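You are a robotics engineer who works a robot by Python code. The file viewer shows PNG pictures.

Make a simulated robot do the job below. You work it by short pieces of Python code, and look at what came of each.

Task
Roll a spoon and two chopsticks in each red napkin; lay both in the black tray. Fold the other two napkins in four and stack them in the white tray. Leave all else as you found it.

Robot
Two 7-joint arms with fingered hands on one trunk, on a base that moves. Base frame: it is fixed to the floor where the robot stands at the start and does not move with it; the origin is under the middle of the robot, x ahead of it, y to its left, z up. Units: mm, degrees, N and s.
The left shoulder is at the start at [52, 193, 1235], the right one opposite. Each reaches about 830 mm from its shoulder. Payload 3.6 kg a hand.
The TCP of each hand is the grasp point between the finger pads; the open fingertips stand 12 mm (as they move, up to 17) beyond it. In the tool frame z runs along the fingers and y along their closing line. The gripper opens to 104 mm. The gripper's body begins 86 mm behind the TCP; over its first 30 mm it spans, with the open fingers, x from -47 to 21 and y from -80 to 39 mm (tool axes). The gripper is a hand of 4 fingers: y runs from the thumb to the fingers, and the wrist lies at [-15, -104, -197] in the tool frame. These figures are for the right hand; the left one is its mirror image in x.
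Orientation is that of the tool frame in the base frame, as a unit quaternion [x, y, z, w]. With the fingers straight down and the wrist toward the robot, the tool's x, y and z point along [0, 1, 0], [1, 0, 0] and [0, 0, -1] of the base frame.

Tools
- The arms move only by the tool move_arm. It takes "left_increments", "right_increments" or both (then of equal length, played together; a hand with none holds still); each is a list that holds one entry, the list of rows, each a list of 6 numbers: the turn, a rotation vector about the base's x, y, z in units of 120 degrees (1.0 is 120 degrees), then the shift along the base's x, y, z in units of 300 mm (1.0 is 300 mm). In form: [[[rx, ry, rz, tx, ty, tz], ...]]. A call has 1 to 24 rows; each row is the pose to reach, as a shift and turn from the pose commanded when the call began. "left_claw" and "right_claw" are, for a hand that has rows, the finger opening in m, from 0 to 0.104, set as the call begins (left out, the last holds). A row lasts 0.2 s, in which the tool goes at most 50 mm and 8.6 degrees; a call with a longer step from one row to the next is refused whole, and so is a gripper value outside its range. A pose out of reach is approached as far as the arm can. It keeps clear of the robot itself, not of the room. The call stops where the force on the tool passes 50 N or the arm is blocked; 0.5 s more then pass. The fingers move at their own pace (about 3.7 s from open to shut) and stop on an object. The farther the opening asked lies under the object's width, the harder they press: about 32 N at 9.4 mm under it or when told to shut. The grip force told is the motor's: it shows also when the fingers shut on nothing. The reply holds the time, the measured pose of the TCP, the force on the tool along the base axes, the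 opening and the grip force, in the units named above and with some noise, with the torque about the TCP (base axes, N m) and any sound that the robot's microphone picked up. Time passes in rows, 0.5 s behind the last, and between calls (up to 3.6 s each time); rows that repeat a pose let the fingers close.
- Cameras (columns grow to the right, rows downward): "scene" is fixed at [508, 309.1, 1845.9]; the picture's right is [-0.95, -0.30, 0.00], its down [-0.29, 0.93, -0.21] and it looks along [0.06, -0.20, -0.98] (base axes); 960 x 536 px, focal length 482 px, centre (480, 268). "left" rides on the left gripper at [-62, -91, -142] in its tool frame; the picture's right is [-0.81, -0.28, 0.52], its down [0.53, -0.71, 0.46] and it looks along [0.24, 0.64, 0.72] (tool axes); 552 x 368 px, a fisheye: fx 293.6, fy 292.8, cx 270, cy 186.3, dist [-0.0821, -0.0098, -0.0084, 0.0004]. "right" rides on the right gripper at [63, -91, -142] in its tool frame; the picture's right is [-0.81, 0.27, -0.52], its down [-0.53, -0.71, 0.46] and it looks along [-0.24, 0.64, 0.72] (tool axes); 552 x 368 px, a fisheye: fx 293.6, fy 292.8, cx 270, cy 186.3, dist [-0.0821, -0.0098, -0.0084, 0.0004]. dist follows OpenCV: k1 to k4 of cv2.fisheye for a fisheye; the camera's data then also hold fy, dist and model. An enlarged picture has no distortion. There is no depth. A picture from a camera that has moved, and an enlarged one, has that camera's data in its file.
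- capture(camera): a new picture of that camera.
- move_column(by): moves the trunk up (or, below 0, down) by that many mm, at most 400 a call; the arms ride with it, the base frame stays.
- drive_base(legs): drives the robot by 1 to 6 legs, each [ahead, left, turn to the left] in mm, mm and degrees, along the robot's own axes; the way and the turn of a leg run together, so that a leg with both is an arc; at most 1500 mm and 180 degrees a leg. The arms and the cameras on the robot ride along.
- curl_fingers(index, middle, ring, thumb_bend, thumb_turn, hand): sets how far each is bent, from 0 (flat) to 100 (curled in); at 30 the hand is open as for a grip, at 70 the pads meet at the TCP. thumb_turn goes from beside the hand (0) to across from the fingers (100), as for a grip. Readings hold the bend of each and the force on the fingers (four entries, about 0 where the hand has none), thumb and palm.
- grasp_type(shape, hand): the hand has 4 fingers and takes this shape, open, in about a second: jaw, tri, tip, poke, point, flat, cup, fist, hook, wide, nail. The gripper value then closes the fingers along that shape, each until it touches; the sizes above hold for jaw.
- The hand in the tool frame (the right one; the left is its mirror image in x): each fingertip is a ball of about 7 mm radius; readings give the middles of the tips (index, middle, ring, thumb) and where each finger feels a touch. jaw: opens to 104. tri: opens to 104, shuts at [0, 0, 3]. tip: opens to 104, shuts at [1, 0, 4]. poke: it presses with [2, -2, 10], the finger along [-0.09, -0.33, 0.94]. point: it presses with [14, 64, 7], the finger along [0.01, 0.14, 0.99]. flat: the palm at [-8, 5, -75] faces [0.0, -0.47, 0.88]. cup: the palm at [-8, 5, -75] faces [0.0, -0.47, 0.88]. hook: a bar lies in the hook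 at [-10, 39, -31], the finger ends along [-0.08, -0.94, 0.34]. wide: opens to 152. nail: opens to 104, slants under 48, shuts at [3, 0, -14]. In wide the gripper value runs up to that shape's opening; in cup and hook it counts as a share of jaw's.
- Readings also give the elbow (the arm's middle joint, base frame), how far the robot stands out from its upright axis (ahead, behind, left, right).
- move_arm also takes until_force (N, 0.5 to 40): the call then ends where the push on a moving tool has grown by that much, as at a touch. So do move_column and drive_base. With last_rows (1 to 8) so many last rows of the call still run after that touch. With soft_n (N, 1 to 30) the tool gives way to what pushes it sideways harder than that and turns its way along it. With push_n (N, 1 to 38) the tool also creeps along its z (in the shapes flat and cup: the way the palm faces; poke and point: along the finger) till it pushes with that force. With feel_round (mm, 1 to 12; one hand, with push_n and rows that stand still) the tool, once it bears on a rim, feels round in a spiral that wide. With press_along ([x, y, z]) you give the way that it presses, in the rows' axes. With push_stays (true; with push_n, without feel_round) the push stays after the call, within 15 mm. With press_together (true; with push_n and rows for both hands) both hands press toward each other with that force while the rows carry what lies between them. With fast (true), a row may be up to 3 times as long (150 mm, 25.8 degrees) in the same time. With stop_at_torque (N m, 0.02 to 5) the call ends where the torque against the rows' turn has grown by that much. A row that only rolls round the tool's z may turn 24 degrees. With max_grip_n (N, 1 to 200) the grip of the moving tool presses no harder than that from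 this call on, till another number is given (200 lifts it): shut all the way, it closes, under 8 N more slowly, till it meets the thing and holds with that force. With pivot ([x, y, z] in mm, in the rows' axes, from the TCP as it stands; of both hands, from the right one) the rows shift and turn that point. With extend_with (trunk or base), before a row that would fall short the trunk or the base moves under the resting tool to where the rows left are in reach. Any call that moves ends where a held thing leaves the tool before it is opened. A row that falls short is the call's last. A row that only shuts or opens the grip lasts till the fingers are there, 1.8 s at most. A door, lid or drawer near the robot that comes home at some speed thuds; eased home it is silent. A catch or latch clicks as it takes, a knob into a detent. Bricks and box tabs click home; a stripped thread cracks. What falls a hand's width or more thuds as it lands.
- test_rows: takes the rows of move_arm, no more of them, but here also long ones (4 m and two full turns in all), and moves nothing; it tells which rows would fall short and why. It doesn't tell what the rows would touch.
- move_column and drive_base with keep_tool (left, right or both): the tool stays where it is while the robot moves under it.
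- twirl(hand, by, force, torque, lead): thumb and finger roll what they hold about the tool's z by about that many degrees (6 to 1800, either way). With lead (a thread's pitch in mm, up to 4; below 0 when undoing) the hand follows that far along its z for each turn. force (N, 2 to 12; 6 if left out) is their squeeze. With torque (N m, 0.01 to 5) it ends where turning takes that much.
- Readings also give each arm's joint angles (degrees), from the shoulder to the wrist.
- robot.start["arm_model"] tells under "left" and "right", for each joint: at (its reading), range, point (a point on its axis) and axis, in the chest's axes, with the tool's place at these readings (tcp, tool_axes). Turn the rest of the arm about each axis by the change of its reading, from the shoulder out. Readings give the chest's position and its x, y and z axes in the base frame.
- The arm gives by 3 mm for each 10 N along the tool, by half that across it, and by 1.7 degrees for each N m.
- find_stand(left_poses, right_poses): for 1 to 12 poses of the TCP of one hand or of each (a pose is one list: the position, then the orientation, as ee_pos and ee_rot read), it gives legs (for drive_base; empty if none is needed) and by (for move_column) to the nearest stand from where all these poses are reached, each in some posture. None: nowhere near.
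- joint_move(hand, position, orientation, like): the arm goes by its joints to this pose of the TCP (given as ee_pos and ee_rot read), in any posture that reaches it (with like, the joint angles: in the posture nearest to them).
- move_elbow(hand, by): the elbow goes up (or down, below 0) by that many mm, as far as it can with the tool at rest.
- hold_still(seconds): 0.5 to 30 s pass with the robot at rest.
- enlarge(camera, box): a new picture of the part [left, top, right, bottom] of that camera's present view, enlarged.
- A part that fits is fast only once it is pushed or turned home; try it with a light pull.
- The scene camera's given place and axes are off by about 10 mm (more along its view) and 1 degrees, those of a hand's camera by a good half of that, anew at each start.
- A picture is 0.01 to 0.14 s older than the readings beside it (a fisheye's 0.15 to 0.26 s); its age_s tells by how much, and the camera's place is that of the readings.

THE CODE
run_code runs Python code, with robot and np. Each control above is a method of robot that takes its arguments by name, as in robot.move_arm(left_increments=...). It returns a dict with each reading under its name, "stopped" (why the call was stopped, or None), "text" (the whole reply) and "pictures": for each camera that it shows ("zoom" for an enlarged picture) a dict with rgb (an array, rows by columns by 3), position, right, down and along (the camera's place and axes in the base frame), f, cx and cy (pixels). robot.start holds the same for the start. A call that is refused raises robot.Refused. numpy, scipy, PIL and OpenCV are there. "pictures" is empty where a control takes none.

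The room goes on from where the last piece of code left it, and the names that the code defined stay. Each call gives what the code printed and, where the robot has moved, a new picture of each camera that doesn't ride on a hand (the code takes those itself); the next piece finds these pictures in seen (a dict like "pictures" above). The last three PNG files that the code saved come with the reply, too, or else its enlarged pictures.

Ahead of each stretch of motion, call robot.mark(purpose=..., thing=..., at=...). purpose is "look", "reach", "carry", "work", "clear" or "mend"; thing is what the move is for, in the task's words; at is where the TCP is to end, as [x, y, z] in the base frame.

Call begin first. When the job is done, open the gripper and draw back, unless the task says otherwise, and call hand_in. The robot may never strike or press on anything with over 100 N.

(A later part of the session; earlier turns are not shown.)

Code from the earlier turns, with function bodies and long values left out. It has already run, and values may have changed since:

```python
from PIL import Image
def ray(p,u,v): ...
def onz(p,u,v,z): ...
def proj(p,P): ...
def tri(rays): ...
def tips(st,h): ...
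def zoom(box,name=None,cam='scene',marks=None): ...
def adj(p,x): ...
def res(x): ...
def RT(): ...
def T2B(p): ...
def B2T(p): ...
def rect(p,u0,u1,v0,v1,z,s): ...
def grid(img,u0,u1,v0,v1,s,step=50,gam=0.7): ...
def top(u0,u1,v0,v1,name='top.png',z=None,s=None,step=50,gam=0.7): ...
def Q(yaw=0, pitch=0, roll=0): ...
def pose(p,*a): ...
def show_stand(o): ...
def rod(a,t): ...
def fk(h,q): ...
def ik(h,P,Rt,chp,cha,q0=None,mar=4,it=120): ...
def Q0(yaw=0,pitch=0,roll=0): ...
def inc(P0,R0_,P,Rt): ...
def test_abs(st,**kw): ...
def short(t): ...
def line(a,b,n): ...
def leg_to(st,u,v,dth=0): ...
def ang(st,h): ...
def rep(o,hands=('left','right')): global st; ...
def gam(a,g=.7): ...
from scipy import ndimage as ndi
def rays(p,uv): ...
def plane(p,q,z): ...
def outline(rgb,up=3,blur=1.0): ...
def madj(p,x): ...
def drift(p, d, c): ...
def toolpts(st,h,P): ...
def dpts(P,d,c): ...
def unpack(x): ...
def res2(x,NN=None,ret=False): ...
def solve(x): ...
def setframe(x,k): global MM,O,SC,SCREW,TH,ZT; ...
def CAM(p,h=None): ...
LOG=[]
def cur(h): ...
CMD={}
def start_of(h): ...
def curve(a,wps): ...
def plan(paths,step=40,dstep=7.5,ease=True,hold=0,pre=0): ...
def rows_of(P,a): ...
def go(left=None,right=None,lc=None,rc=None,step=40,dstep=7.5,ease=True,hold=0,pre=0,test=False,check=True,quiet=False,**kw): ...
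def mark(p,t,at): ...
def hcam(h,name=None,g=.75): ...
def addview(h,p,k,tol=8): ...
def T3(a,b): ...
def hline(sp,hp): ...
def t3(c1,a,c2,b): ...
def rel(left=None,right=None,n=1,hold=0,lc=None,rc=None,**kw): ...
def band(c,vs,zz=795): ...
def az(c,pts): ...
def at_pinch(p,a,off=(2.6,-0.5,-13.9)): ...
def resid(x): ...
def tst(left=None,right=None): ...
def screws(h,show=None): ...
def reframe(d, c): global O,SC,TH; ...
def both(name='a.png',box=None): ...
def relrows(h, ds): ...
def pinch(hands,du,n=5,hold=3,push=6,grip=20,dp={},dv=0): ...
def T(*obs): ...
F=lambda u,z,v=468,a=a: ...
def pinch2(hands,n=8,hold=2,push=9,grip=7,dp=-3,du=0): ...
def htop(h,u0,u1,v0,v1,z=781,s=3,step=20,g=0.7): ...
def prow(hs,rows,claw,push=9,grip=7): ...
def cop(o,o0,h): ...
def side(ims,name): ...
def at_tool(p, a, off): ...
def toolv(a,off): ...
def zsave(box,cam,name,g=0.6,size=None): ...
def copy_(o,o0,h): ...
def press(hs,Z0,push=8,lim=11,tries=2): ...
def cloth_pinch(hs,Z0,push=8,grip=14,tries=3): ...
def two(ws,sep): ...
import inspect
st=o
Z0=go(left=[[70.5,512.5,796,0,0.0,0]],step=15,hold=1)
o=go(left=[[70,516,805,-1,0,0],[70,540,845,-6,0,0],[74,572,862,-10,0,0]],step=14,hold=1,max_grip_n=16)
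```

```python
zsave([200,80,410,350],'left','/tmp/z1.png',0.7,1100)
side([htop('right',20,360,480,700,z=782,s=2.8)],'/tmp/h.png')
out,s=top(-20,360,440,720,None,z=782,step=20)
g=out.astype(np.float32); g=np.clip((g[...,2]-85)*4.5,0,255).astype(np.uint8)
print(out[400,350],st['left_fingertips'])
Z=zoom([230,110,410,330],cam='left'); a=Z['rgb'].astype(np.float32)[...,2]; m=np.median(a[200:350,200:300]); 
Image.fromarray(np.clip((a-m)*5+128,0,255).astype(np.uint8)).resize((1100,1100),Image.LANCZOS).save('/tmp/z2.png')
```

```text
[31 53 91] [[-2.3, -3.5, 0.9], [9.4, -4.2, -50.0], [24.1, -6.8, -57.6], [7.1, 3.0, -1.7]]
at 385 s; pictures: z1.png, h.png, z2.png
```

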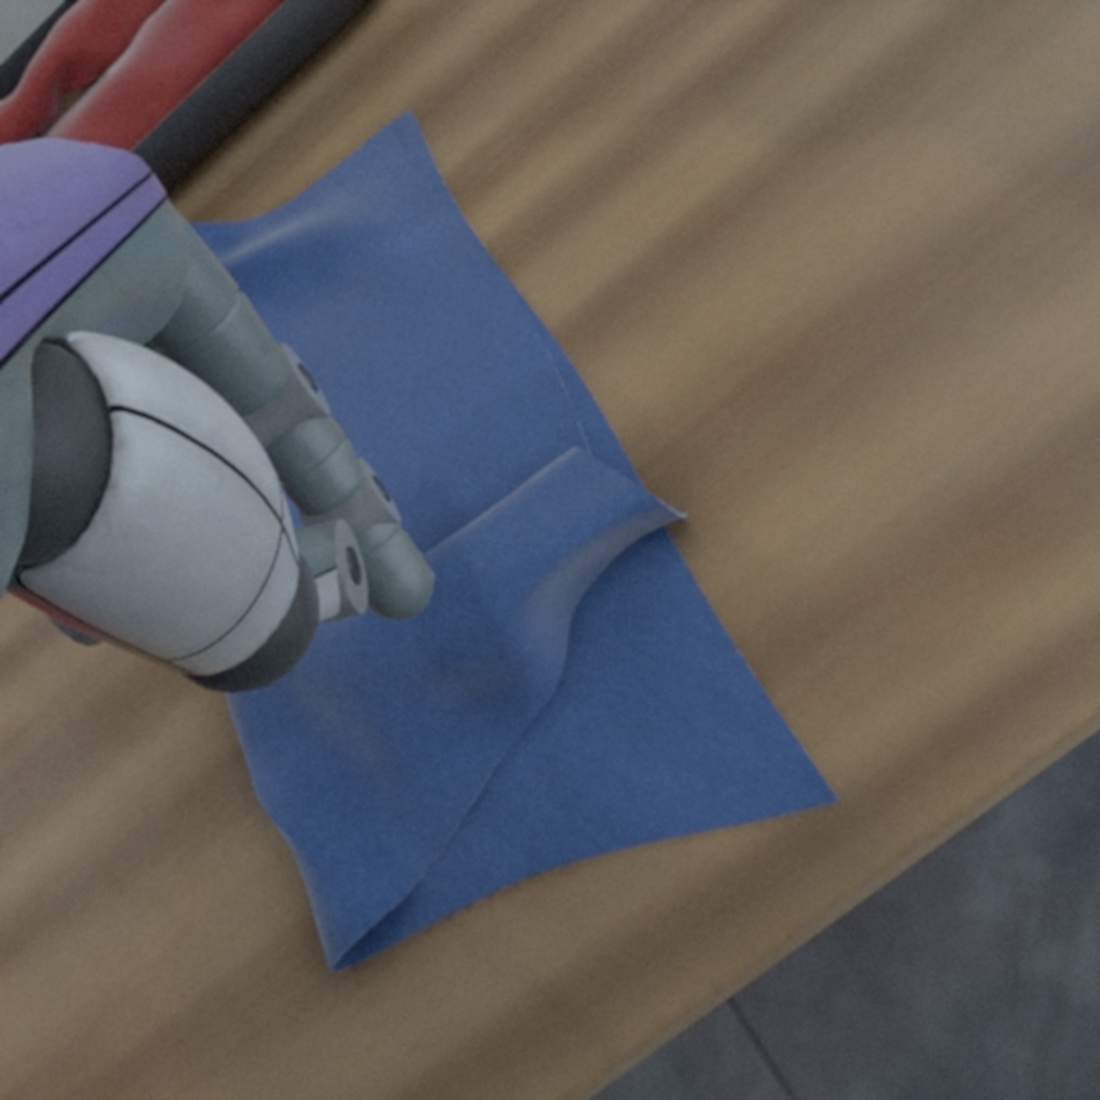

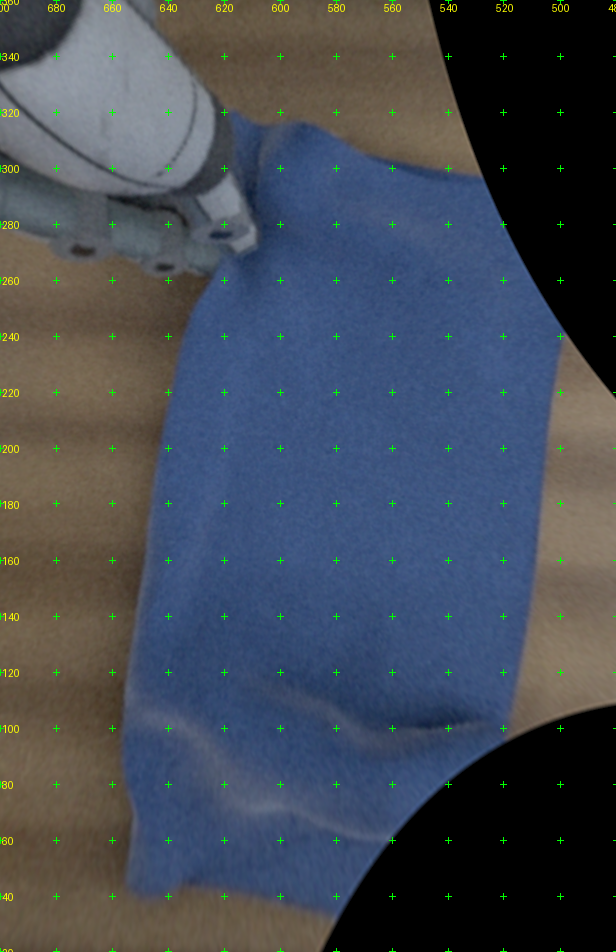

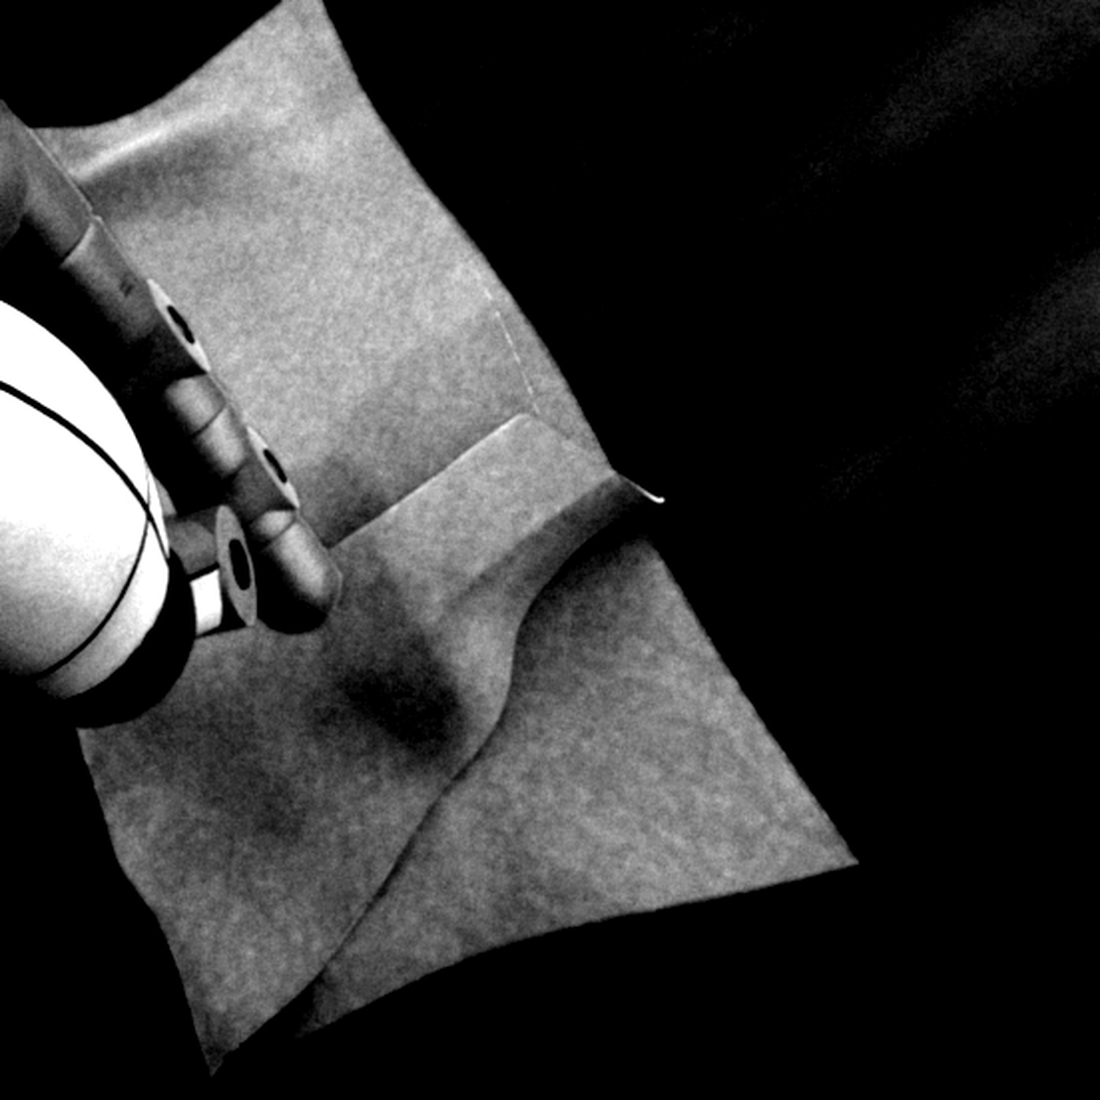

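```python
def f2(uc,vc,z,yaw,sep,roll,pitch=0,toe=5):
    e=np.array([-np.sin(np.radians(yaw)),np.cos(np.radians(yaw))])*sep/2
    return [uc+e[0],vc+e[1],z,yaw-toe,pitch,-roll],[uc-e[0],vc-e[1],z,yaw+toe,pitch,roll]
Lp=[[74,590,866,-10,0,0],[76,620,870,-10,0,-3],[82,660,872,-12,0,-8],[110,680,872,-14,0,-14],[150,670,866,-14,-2,-16]]
Rp=[[272,645,811,90,20,0],[270,660,840,80,15,0],[265,600,875,45,5,4],[235,520,875,15,0,12],[190,495,866,0,-2,16]]
for roll,sep in((12,92),(15,92),(18,92),(21,92)):
    a,b=f2(173,577,850,-9.4,sep,roll,-2.5);a2,b2=f2(173,577,796,-9.4,sep,roll,-2.5)
    print(roll,sep);go(left=Lp+[a,a2],right=Rp+[b,b2],step=45,dstep=8.4,test=True)
```

```text
12 92
16 rows: left hand would fall short: row 1, 2, 3, 4, 5, 6, 7, 8, 9, 10, 11, 12 (row 1: joint 4 at its end (1 is at the shoulder); short by 4.0 mm and 0.0 degrees; another posture of the arm reaches the last pose; with extend_with the robot looks for a place from which 
15 92
16 rows: left hand would fall short: row 1, 2, 3, 4, 5, 6, 7, 8, 9, 10, 11, 12 (row 1: joint 4 at its end (1 is at the shoulder); short by 4.0 mm and 0.0 degrees; another posture of the arm reaches the last pose; with extend_with the robot looks for a place from which 
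18 92
16 rows: left hand would fall short: row 1, 2, 3, 4, 5, 6, 7, 8, 9, 10, 11, 12 (row 1: joint 4 at its end (1 is at the shoulder); short by 4.0 mm and 0.0 degrees; another posture of the arm reaches the last pose; with extend_with the robot looks for a place from which 
21 92
16 rows: left hand would fall short: row 1, 2, 3, 4, 5, 6, 7, 8, 9, 10, 11, 12 (row 1: joint 4 at its end (1 is at the shoulder); short by 4.0 mm and 0.0 degrees; another posture of the arm reaches the last pose; with extend_with the robot looks for a place from which
at 385 s; pictures: scene
```

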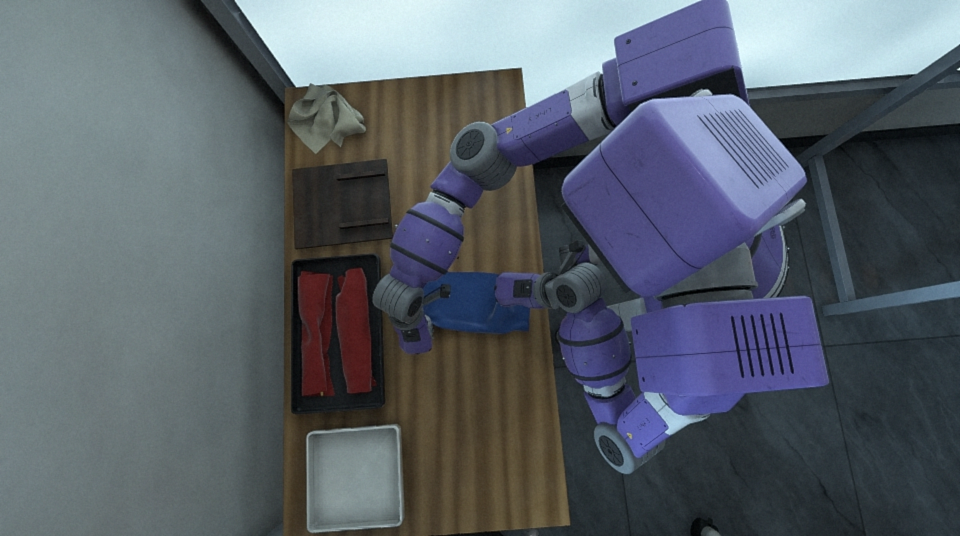

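```python
Lp=[[76,575,856,-10,0,0],[80,580,850,-10,0,-1],[95,600,846,-12,0,-5],[130,635,846,-14,0,-11],[170,655,846,-14,-2,-16]]
Rp=[[272,645,811,90,20,0],[270,660,840,80,15,0],[275,590,870,50,5,4],[245,510,868,20,0,12],[195,490,852,0,-2,16]]
for roll,sep in((9,92),(12,92),(15,92),(18,92),(21,92)):
    a,b=f2(173,577,835,-9.4,sep,roll,-2.5);a2,b2=f2(173,577,796,-9.4,sep,roll,-2.5)
    print(roll,sep);go(left=Lp+[a,a2],right=Rp+[b,b2],step=45,dstep=8.4,test=True)
```

```text
9 92
16 rows: every row is in reach
12 92
16 rows: every row is in reach
15 92
16 rows: every row is in reach
18 92
16 rows: every row is in reach
21 92
16 rows: every row is in reach
at 385 s; pictures: scene
```

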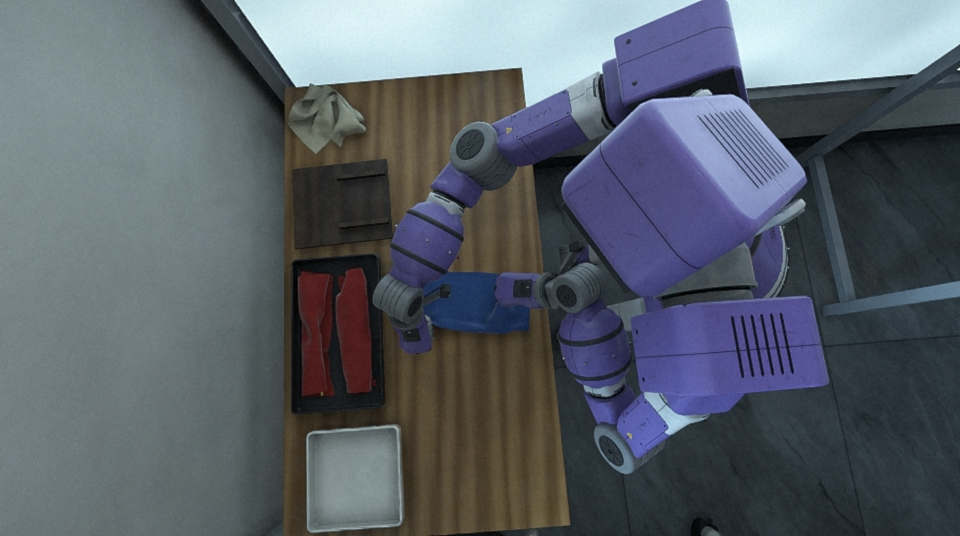

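```python
mark('clear','blue napkin',[270,660,840])
o=go(right=[[272,624,803,90,20,0],[272,645,811,90,20,0],[274,660,840,82,16,0]],rc=24,pre=2,step=14,quiet=True)
mark('reach','blue napkin',[185,495,850])
o=robot.grasp_type(shape='tri',hand='left');st=o;CMD.pop('left',None)
Lp=[[75,574,858,-10,0,0],[78,577,853,-10,0,0],[125,615,846,-13,-1,-9],[180,660,846,-14,-2,-17]]
Rp=[[290,590,875,50,6,4],[275,505,875,20,0,12],[220,485,862,3,-1,16],[172,490,846,-4,-2,17]]
o=go(left=Lp,right=Rp,lc=35,rc=35,step=30)
top(-20,360,440,720,'/tmp/t.png',z=782,step=20)
side([htop('left',-10,350,460,700,z=782,s=2.6),htop('right',-10,350,460,700,z=782,s=2.6)],'/tmp/h.png')
both('/tmp/a.png')
```

```text
t 392.9 stopped: None base [-204.3  535.8] -0.4
  left [180.2 660.7 846.3] [-14.2  -2.2 -17.2] F [ 0.2 -0.2 -0.2] open 33.8 grip 0.1 ff [0.0, 0.0, 0.0, 0.1, 0.0, 0.1] q [ 33.  57. -45. 127.  29. -49.  53.]
  right [172.3 489.4 845.5] [-4.1 -1.9 17.2] F [ 0.1  0.1 -0.1] open 35.3 grip 0.1 ff [0.0, 0.0, 0.0, 0.1, 0.0, 0.0] q [ 43.  41. -64. 130.   3. -74.  84.]
  > left joints allow a turn about the tool's z of: [30.0, -70.0]
  > right joints allow a turn about the tool's z of: [50.0, -70.0]
at 393 s; pictures: scene, t.png, h.png, a.png
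```

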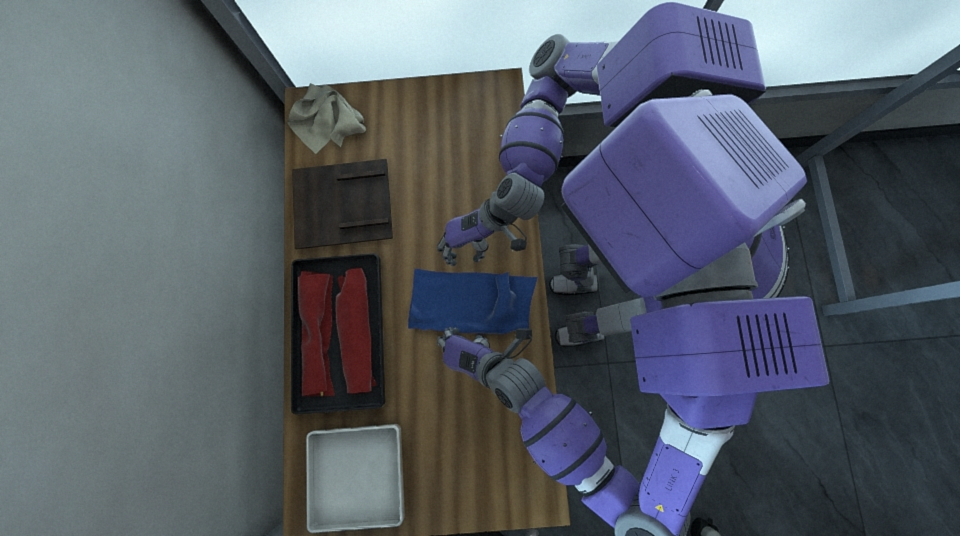

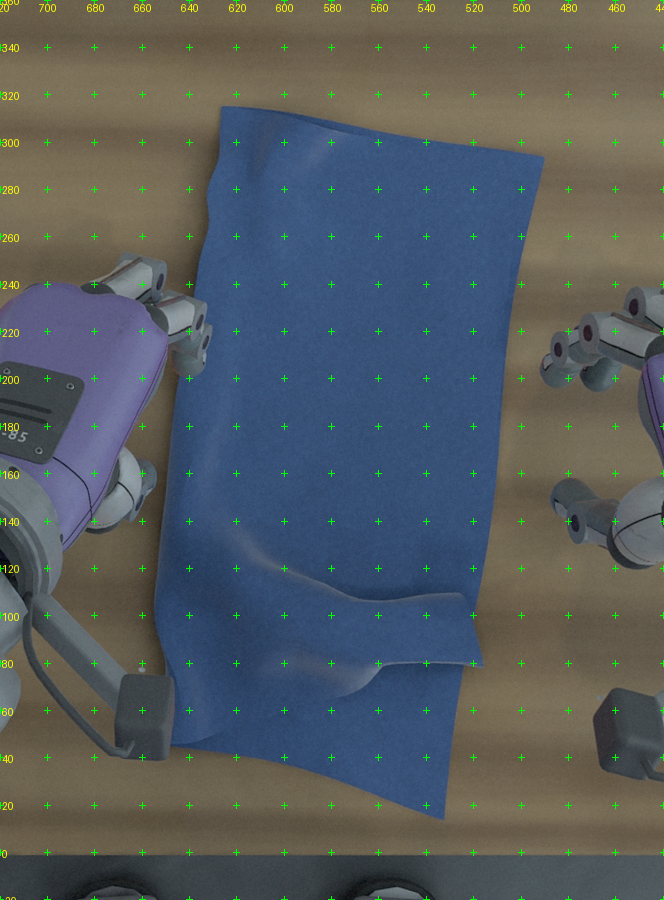

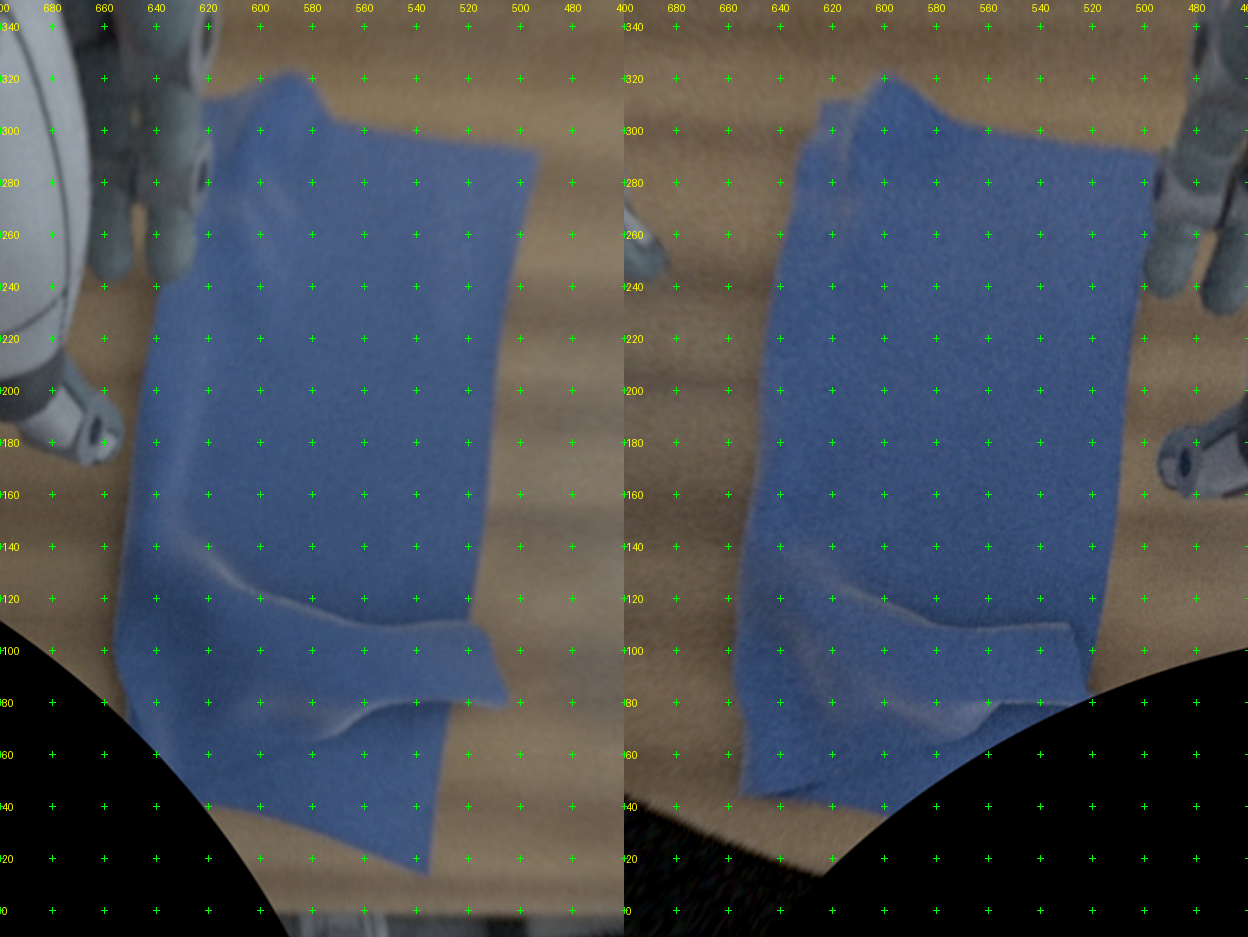

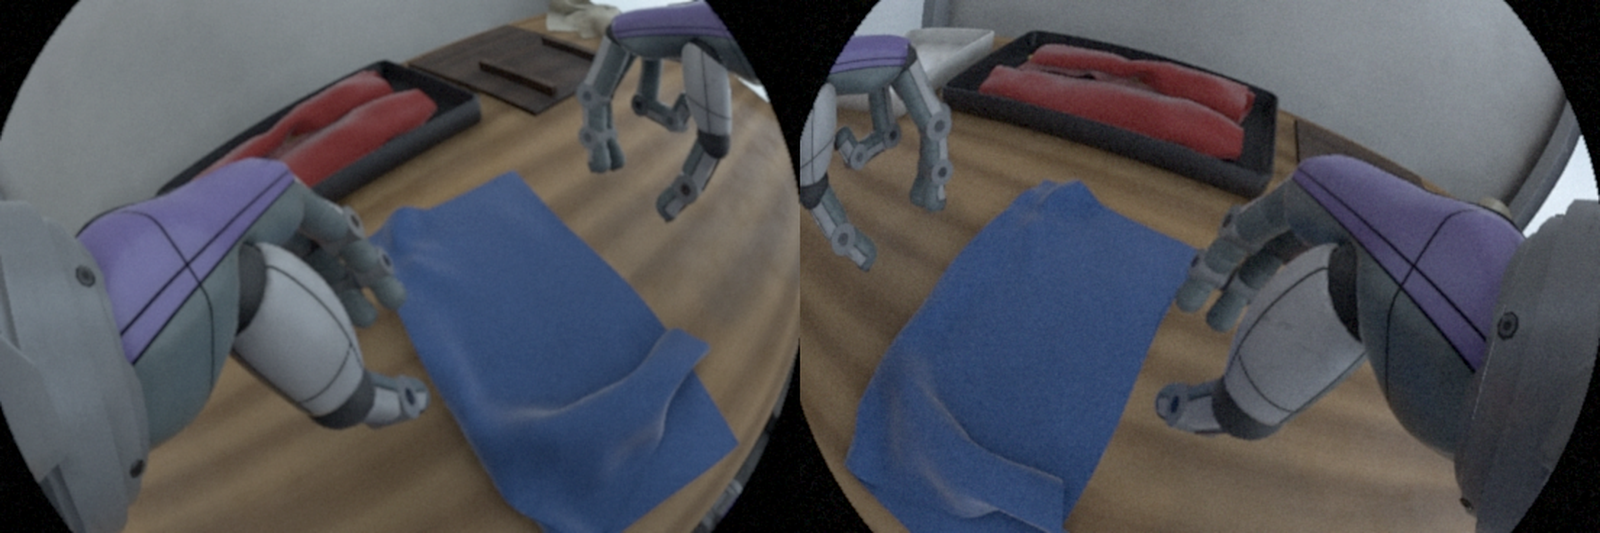

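```python
def enh(a,name,k=6,size=None,sig=25):
    g=a.astype(np.float32).mean(2); g=ndi.gaussian_filter(g,0.8); d=g-ndi.gaussian_filter(g,sig)
    im=Image.fromarray(np.clip(d*k+128,0,255).astype(np.uint8))
    if size: im=im.resize((size,int(size*im.height/im.width)),Image.LANCZOS)
    if name: im.save(name)
    return np.array(im.convert('RGB'))
acc=None
for i in range(3):
    out,s=top(80,330,470,580,None,z=782,s=4)
    acc=out.astype(np.float32) if acc is None else acc+out
a=enh(acc/3,None,k=14,sig=6)
im1=grid(a,80,330,470,580,4,20,1.0)
ims=[im1]
for h in('left','right'):
    acc=0
    for i in range(3):
        box=[290,100,500,310] if h=='left' else [130,100,340,310]
        Z=CAM(zoom(box,cam=h),h); acc=acc+rect(Z,80,330,470,580,782,4).astype(np.float32)
    ims.append(grid(enh(acc/3,None,k=14,sig=6),80,330,470,580,4,20,1.0))
side(ims,'/tmp/e.png')
```

```text
at 393 s; pictures: e.png
```

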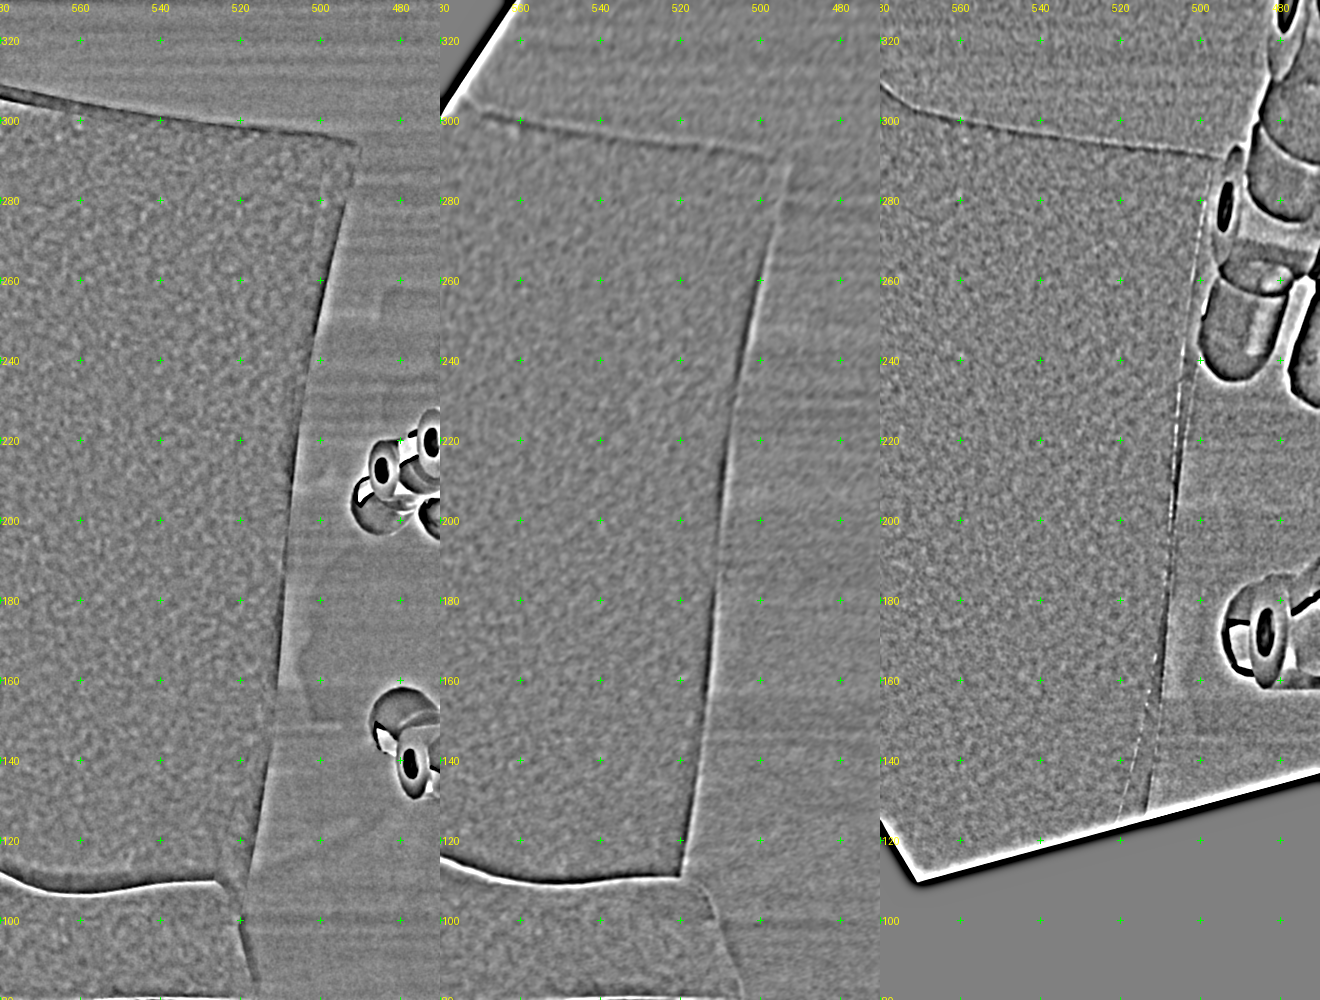

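```python
def prow2(hs,dp,n,claw=None,push=7.5,grip=200):
    a={}
    for h in hs:
        a[h+'_increments']=relrows(h,[[0,0,0,0,dp.get(h,0)]]*n); CMD.pop(h,None)
        if claw is not None: a[h+'_claw']=claw/1000
    o=robot.move_arm(**a,push_n=push,max_grip_n=grip,press_along=[0,0,-1]); LOG.append(o); rep(o,hs)
    return o
def level(hs,Z0,push=7.5,tries=4,win=15,d0=0.8,first=True):
    o=prow2(hs,{},4,push=push) if first else st
    lo={h:None for h in hs}; hi=dict(lo); p={h:0. for h in hs}; fin={h:None for h in hs}
    for t in range(tries+1):
        dp={}
        for h in hs:
            y,f=copy_(o,Z0,h); print(h,'cop',round(y,1),round(f,1),'p',round(p[h],2),o[h+'_fingertips'],o[h+'_touch'])
            if f<3: fin[h]=None; continue
            if abs(y)<win: fin[h]=-y/80; continue
            if y<0: lo[h]=p[h]
            else: hi[h]=p[h]
            if lo[h] is not None and hi[h] is not None: fin[h]=(lo[h]+hi[h])/2-p[h]; continue
            fin[h]=None; dp[h]=d0 if y<0 else -d0
        if all(v is not None for v in fin.values()) or t==tries: break
        for h in hs:
            if fin[h] is not None: dp[h]=fin[h]; lo[h]=hi[h]=None
        o=prow2(hs,dp,2,push=push)
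        for h in dp: p[h]+=dp[h]
    print('fin',fin); return fin
mark('reach','blue napkin',[166.5,532.3,795])
Z0=go(left=[[181.5,634,818,-14.3,-2.5,-17],[181.5,623.7,799,-14.3,-2.6,-17]],right=[[167,520,818,-4.3,-2.5,17],[166.5,532.3,799,-4.3,-2.6,17]],step=18,hold=1)
both('/tmp/a.png')
top(-20,360,440,720,'/tmp/t.png',z=782,step=20)
```

```text
t 394.5 stopped: None base [-204.4  535.8] -0.4
  left [181.2 623.3 799.1] [-14.3  -2.7 -17. ] F [ 0.3 -0.  -0.1] open 33.8 grip 0.0 ff [0.1, 0.0, 0.0, 0.0, 0.1, 0.0] q [ 32.  48. -50. 120.  19. -48.  53.]
  right [166.8 532.  798.1] [-4.5 -2.3 17.3] F [-0.5 -0.5  0.2] open 35.3 grip 0.0 ff [0.0, 0.1, 0.0, 0.1, 0.0, 0.0] q [ 41.  33. -69. 120.  -6. -72.  86.]
  > left joints allow a turn about the tool's z of: [30.0, -80.0]
  > right joints allow a turn about the tool's z of: [80.0, -350.0]
at 394 s; pictures: scene, a.png, t.png
```

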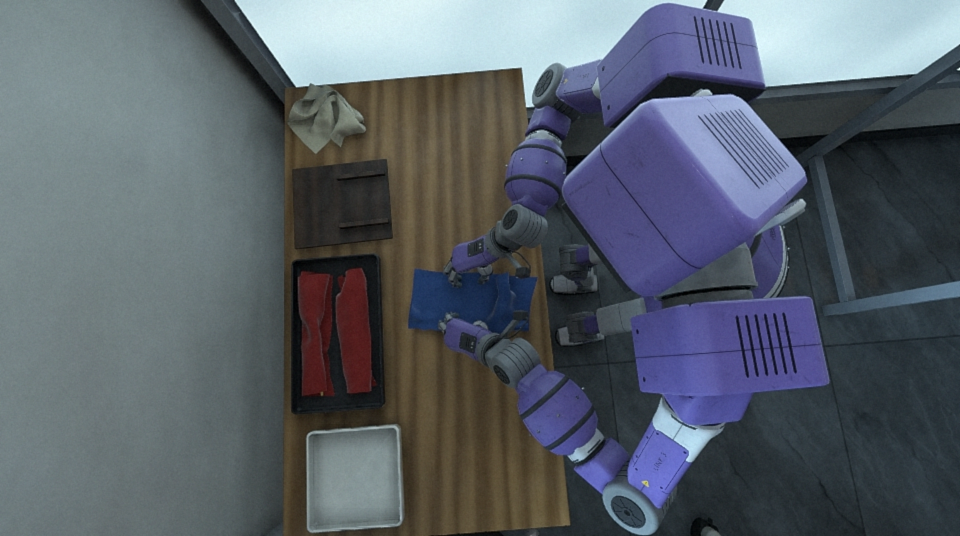

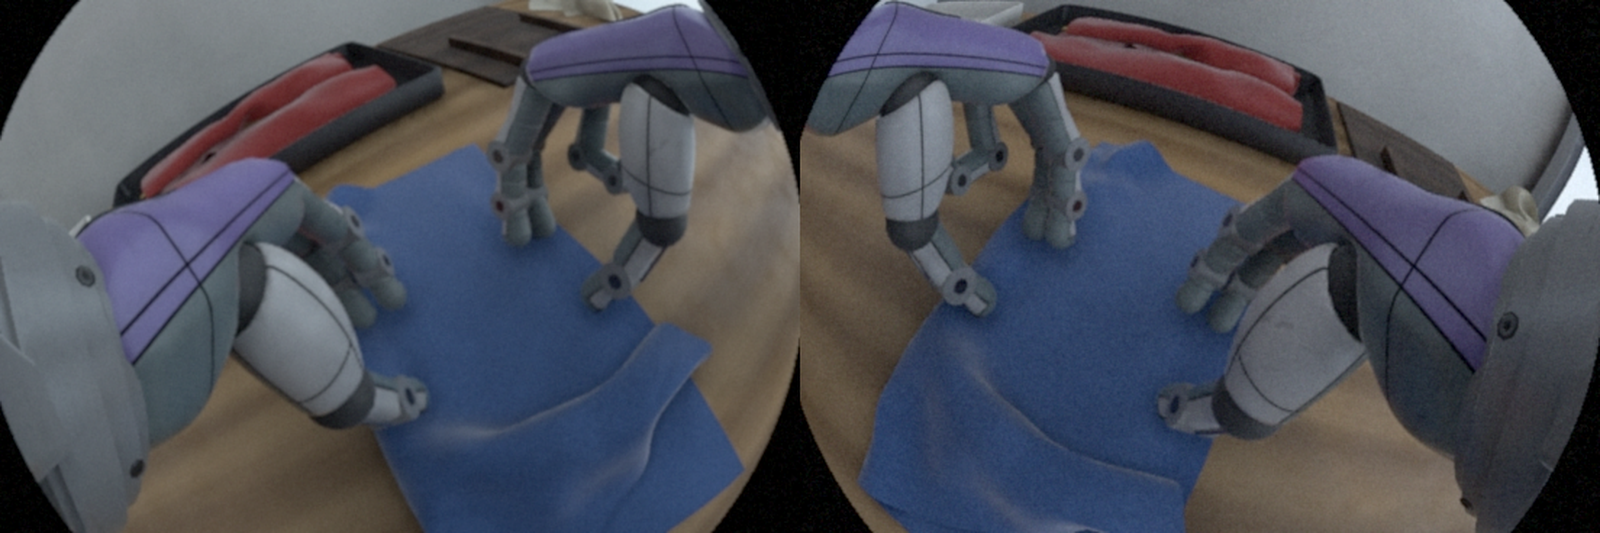

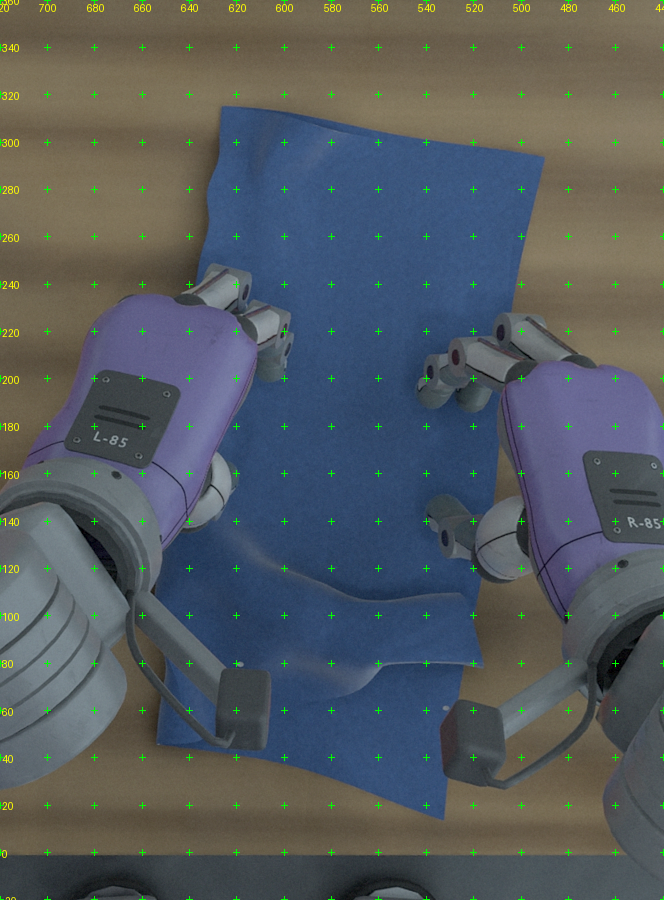

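```python
Z0=go(left=[[181.5,623.7,797.5,-14.3,-1.5,-11]],right=[[166.5,532.3,797.5,-4.3,-1.5,11]],dstep=4,hold=1)
mark('work','blue napkin',[166.5,532.3,793])
fin=level(['left','right'],Z0)
```

```text
t 395.5 stopped: None base [-204.4  535.8] -0.4
  left [181.4 623.7 797.3] [-14.2  -1.6 -11. ] F [ 0.4 -0.1 -0.3] open 33.8 grip 0.1 ff [0.0, 0.0, 0.0, 0.0, 0.1, 0.1] q [ 34.  45. -51. 121.  15. -56.  53.]
  right [166.3 531.9 796.7] [-4.4 -1.3 11.3] F [-0.3 -0.4 -0.1] open 35.3 grip 0.1 ff [0.0, 0.0, 0.1, 0.0, 0.0, 0.0] q [ 43.  29. -70. 119.  -6. -80.  82.]
  > left joints allow a turn about the tool's z of: [40.0, -70.0]
  > right joints allow a turn about the tool's z of: [70.0, -360.0]
t 396.6 stopped: None base [-204.4  535.7] -0.4
  left [181.6 623.4 793.3] [-14.5  -1.6 -11.2] F [0.3 0.5 8.6] open 34.6 grip 0.0 ff [0.0, 0.5, 0.0, 0.1, 0.0, 0.0] q [ 33.  45. -51. 120.  15. -55.  52.]
  right [167.1 532.  792.8] [-4.2 -1.5 11.4] F [-0.4 -1.2  9.4] open 36.0 grip 0.1 ff [0.1, 0.0, 0.0, 0.1, 0.0, 0.0] q [ 42.  29. -70. 118.  -6. -78.  82.]
  > left joints allow a turn about the tool's z of: [40.0, -70.0]
  > right joints allow a turn about the tool's z of: [70.0, -360.0]
left cop -19.0 8.8 p 0.0 [[-8.5, 25.1, 4.0], [8.8, 24.6, 3.9], [24.9, -6.9, -54.7], [-0.5, -24.9, 2.4]] [None, [13.0, 22.4, 12.1], None, None]
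Traceback (most recent call last):
  File "code204", line 3, in <module>
    fin=level(['left','right'],Z0)
  File "code203", line 14, in level
    y,f=copy_(o,Z0,h); print(h,'cop',round(y,1),round(f,1),'p',round(p[h],2),o[h+'_fingertips'],o[h+'_touch'])
                                                                                                ~^^^^^^^^^^^^
KeyError: 'right_touch'
at 397 s; pictures: scene
```

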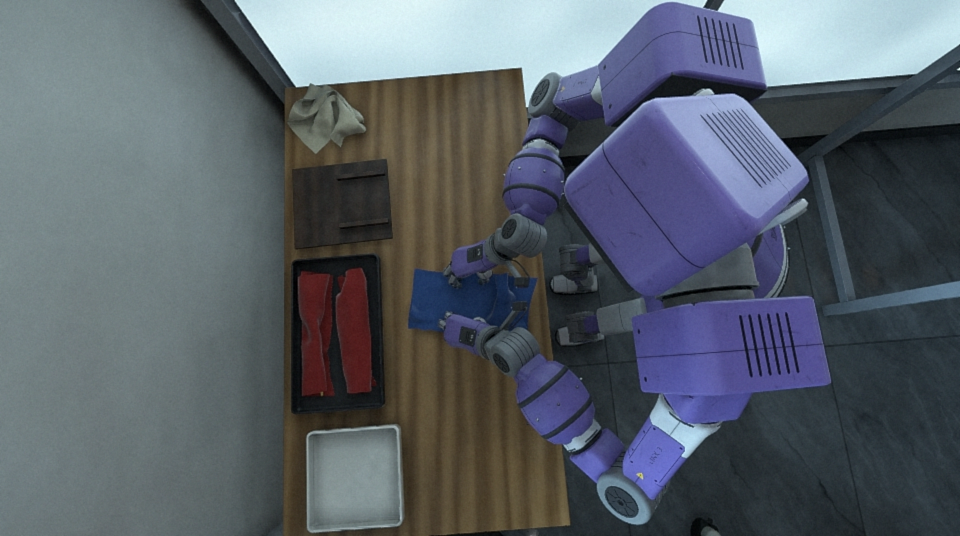

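```python
src=inspect.getsource(level).replace("o[h+'_touch']","o.get(h+'_touch')")
exec(src)
for h in('left','right'): print(h,copy_(st,Z0,h),cop(st,Z0,h),st[h+'_fingertips'],st.get(h+'_touch'))
```

```text
left (np.float64(-18.959732032019417), np.float64(8.837916640414909)) cop x 6 y -19  F [-1.2, 0.0, -8.8] M [0.0, 0.19, -0.02] M0 [-0.02, 0.02, 0.0] [[-8.5, 25.1, 4.0], [8.8, 24.6, 3.9], [24.9, -6.9, -54.7], [-0.5, -24.9, 2.4]] [None, [13.0, 22.4, 12.1], None, None]
right (np.float64(-0.992526537674901), np.float64(9.472746327048071)) cop x -16 y -1  F [1.1, 0.2, -9.5] M [-0.1, -0.06, -0.03] M0 [0.04, -0.03, 0.0] [[8.6, 24.3, 4.2], [-9.1, 23.7, 3.4], [-25.1, -7.7, -54.3], [-0.3, -25.9, 3.2]] None
at 397 s; pictures: none, as the robot has not moved
```

```python
o=prow2(['left','right'],{'left':0.15,'right':-0.2},9,claw=0,push=7.5,grip=14)
print(o['left_fingertips'],o['right_fingertips'])
both('/tmp/a.png')
top(-20,360,440,720,'/tmp/t.png',z=782,step=20)
both('/tmp/b.png',[120,110,380,350])
```

```text
t 398.9 stopped: None base [-204.4  535.7] -0.4
  left [181.9 622.7 794.5] [-14.4  -1.9 -11.2] F [-0.1 -1.4  5.7] open 0.0 grip 14.1 ff [0.0, 0.4, 0.1, 0.0, 0.0, 0.1] q [ 33.  45. -51. 120.  14. -55.  53.]
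  right [166.3 532.6 792.6] [-4.1 -1.6 11.2] F [-1.2  1.5  5.3] open 0.0 grip 13.9 ff [0.1, 0.0, 0.1, 0.0, 0.0, 0.1] q [ 42.  29. -70. 118.  -6. -79.  82.]
  > left joints allow a turn about the tool's z of: [40.0, -70.0]
  > right joints allow a turn about the tool's z of: [70.0, -360.0]
[[-8.8, 3.5, 4.2], [9.2, 4.6, 4.0], [25.3, -6.5, -57.5], [0.3, -9.8, 3.6]] [[8.6, 3.7, 4.0], [-8.9, 6.7, 2.2], [-24.4, -6.4, -58.6], [-0.3, -7.7, 2.7]]
at 400 s; pictures: scene, a.png, t.png, b.png
```

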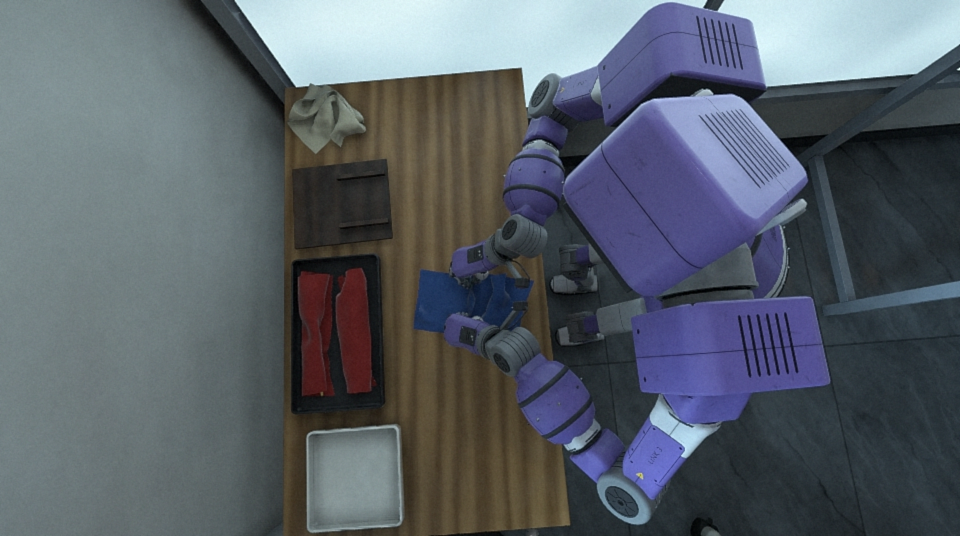

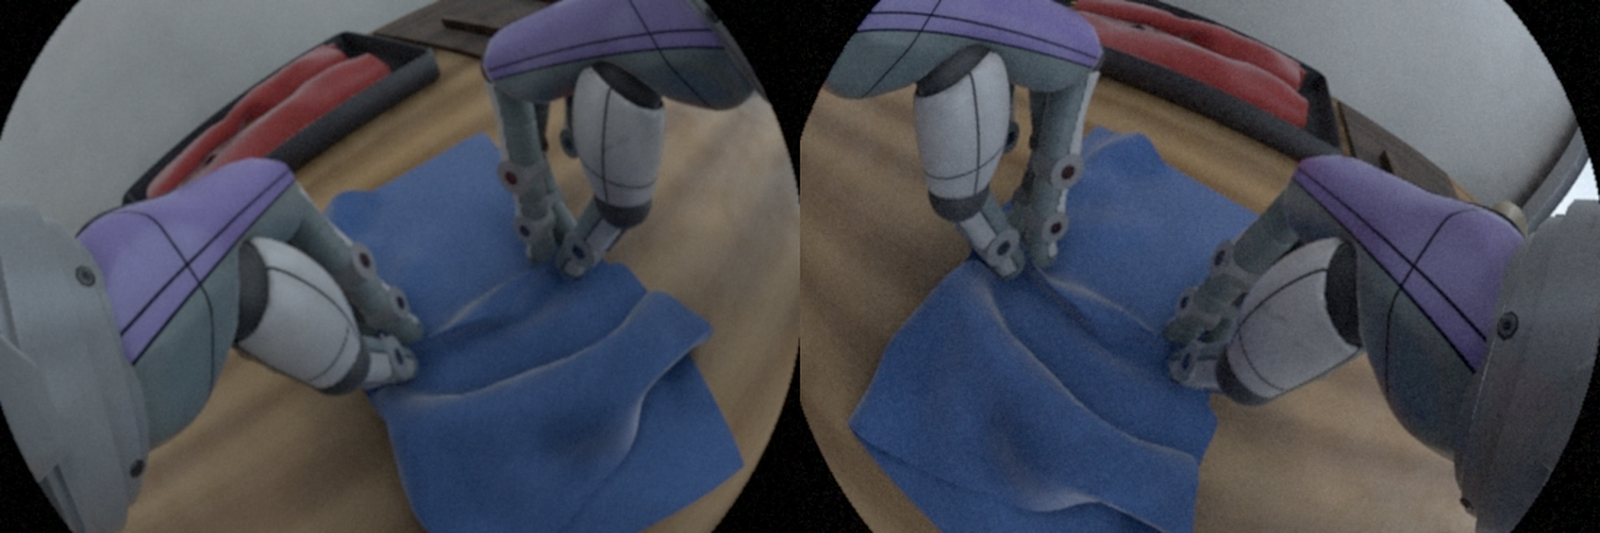

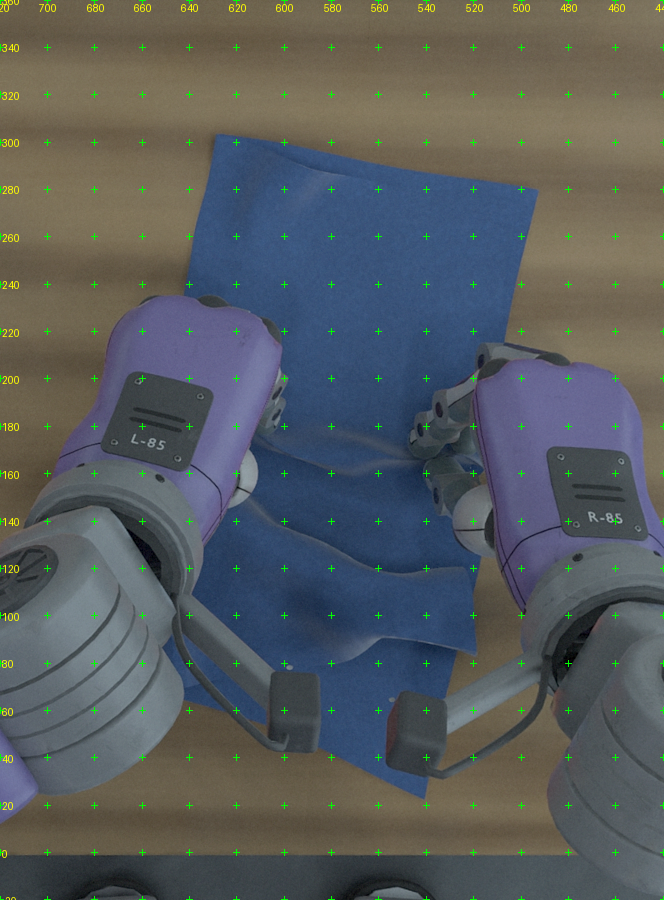

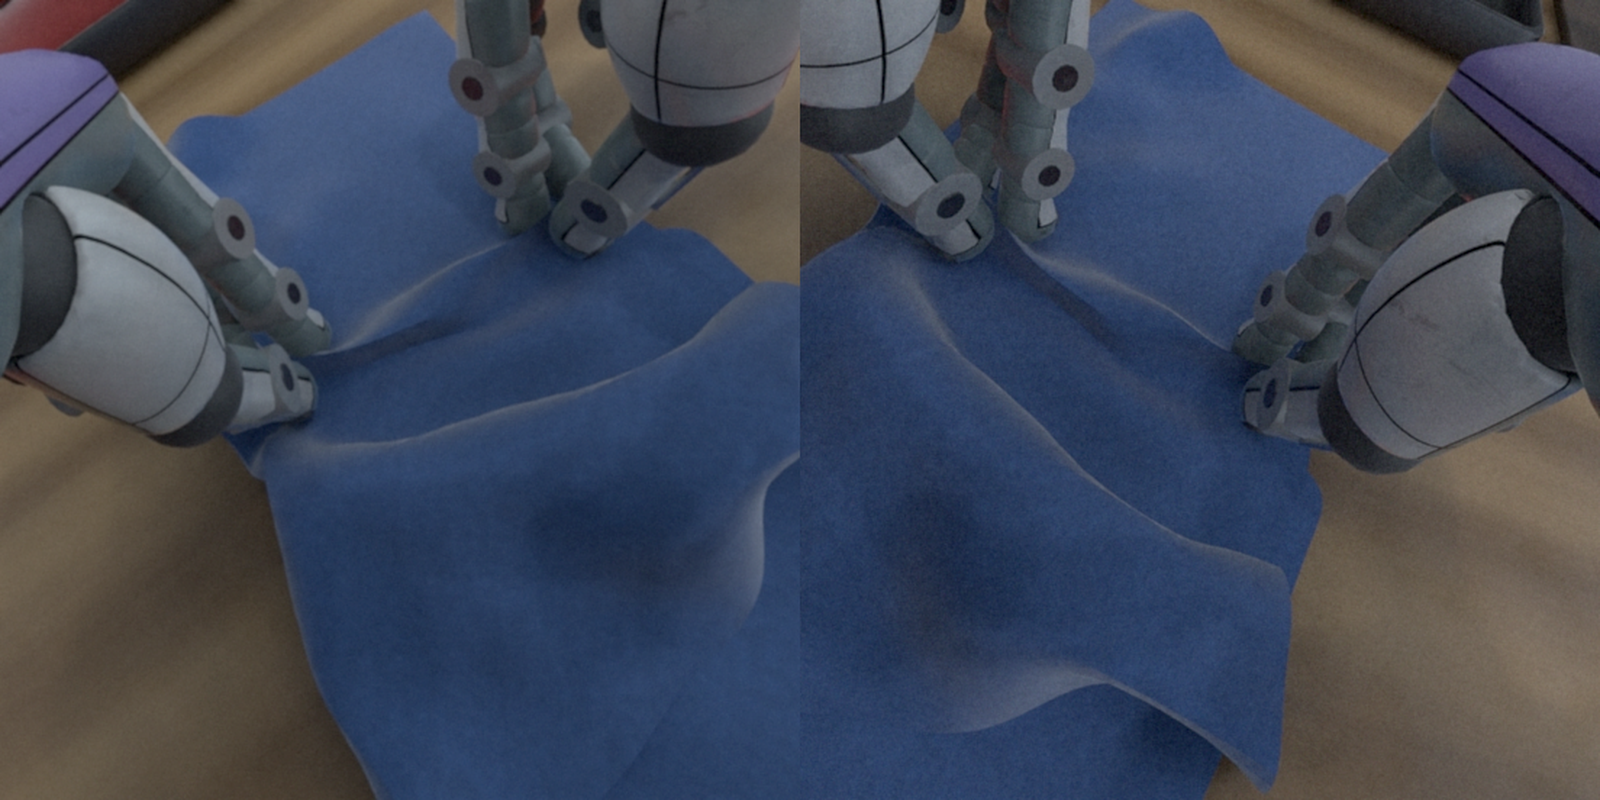

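```python
mark('work','blue napkin',[166.5,534,840])
o=go(left=[[181.8,622,806,-14.3,-1.8,-11.2],[181.7,621.5,840,-14.3,-1.8,-11.2]],right=[[166.5,533.3,805,-4.2,-1.6,11.2],[166.6,533.8,839,-4.2,-1.6,11.2]],step=10,hold=0,max_grip_n=16)
both('/tmp/a.png')
top(-20,360,440,720,'/tmp/t.png',z=782,step=20)
```

```text
t 401.1 stopped: None base [-204.4  535.8] -0.4
  left [181.2 622.  836.4] [-14.2  -1.6 -11.2] F [ 0.3 -1.3 -0.1] open 0.0 grip 7.4 ff [0.1, 0.0, 0.1, 0.1, 0.1, 0.0] q [ 36.  46. -49. 127.  18. -62.  53.]
  right [167.3 533.2 836. ] [-4.4 -1.6 10.9] F [-0.4  1.1 -0.8] open 0.0 grip 16.0 ff [0.0, 0.0, 0.1, 0.0, 0.0, 0.0] q [ 44.  28. -67. 125.  -3. -87.  79.]
  > left joints allow a turn about the tool's z of: [230.0, -60.0]
  > right joints allow a turn about the tool's z of: [60.0, -80.0]
at 401 s; pictures: scene, a.png, t.png
```

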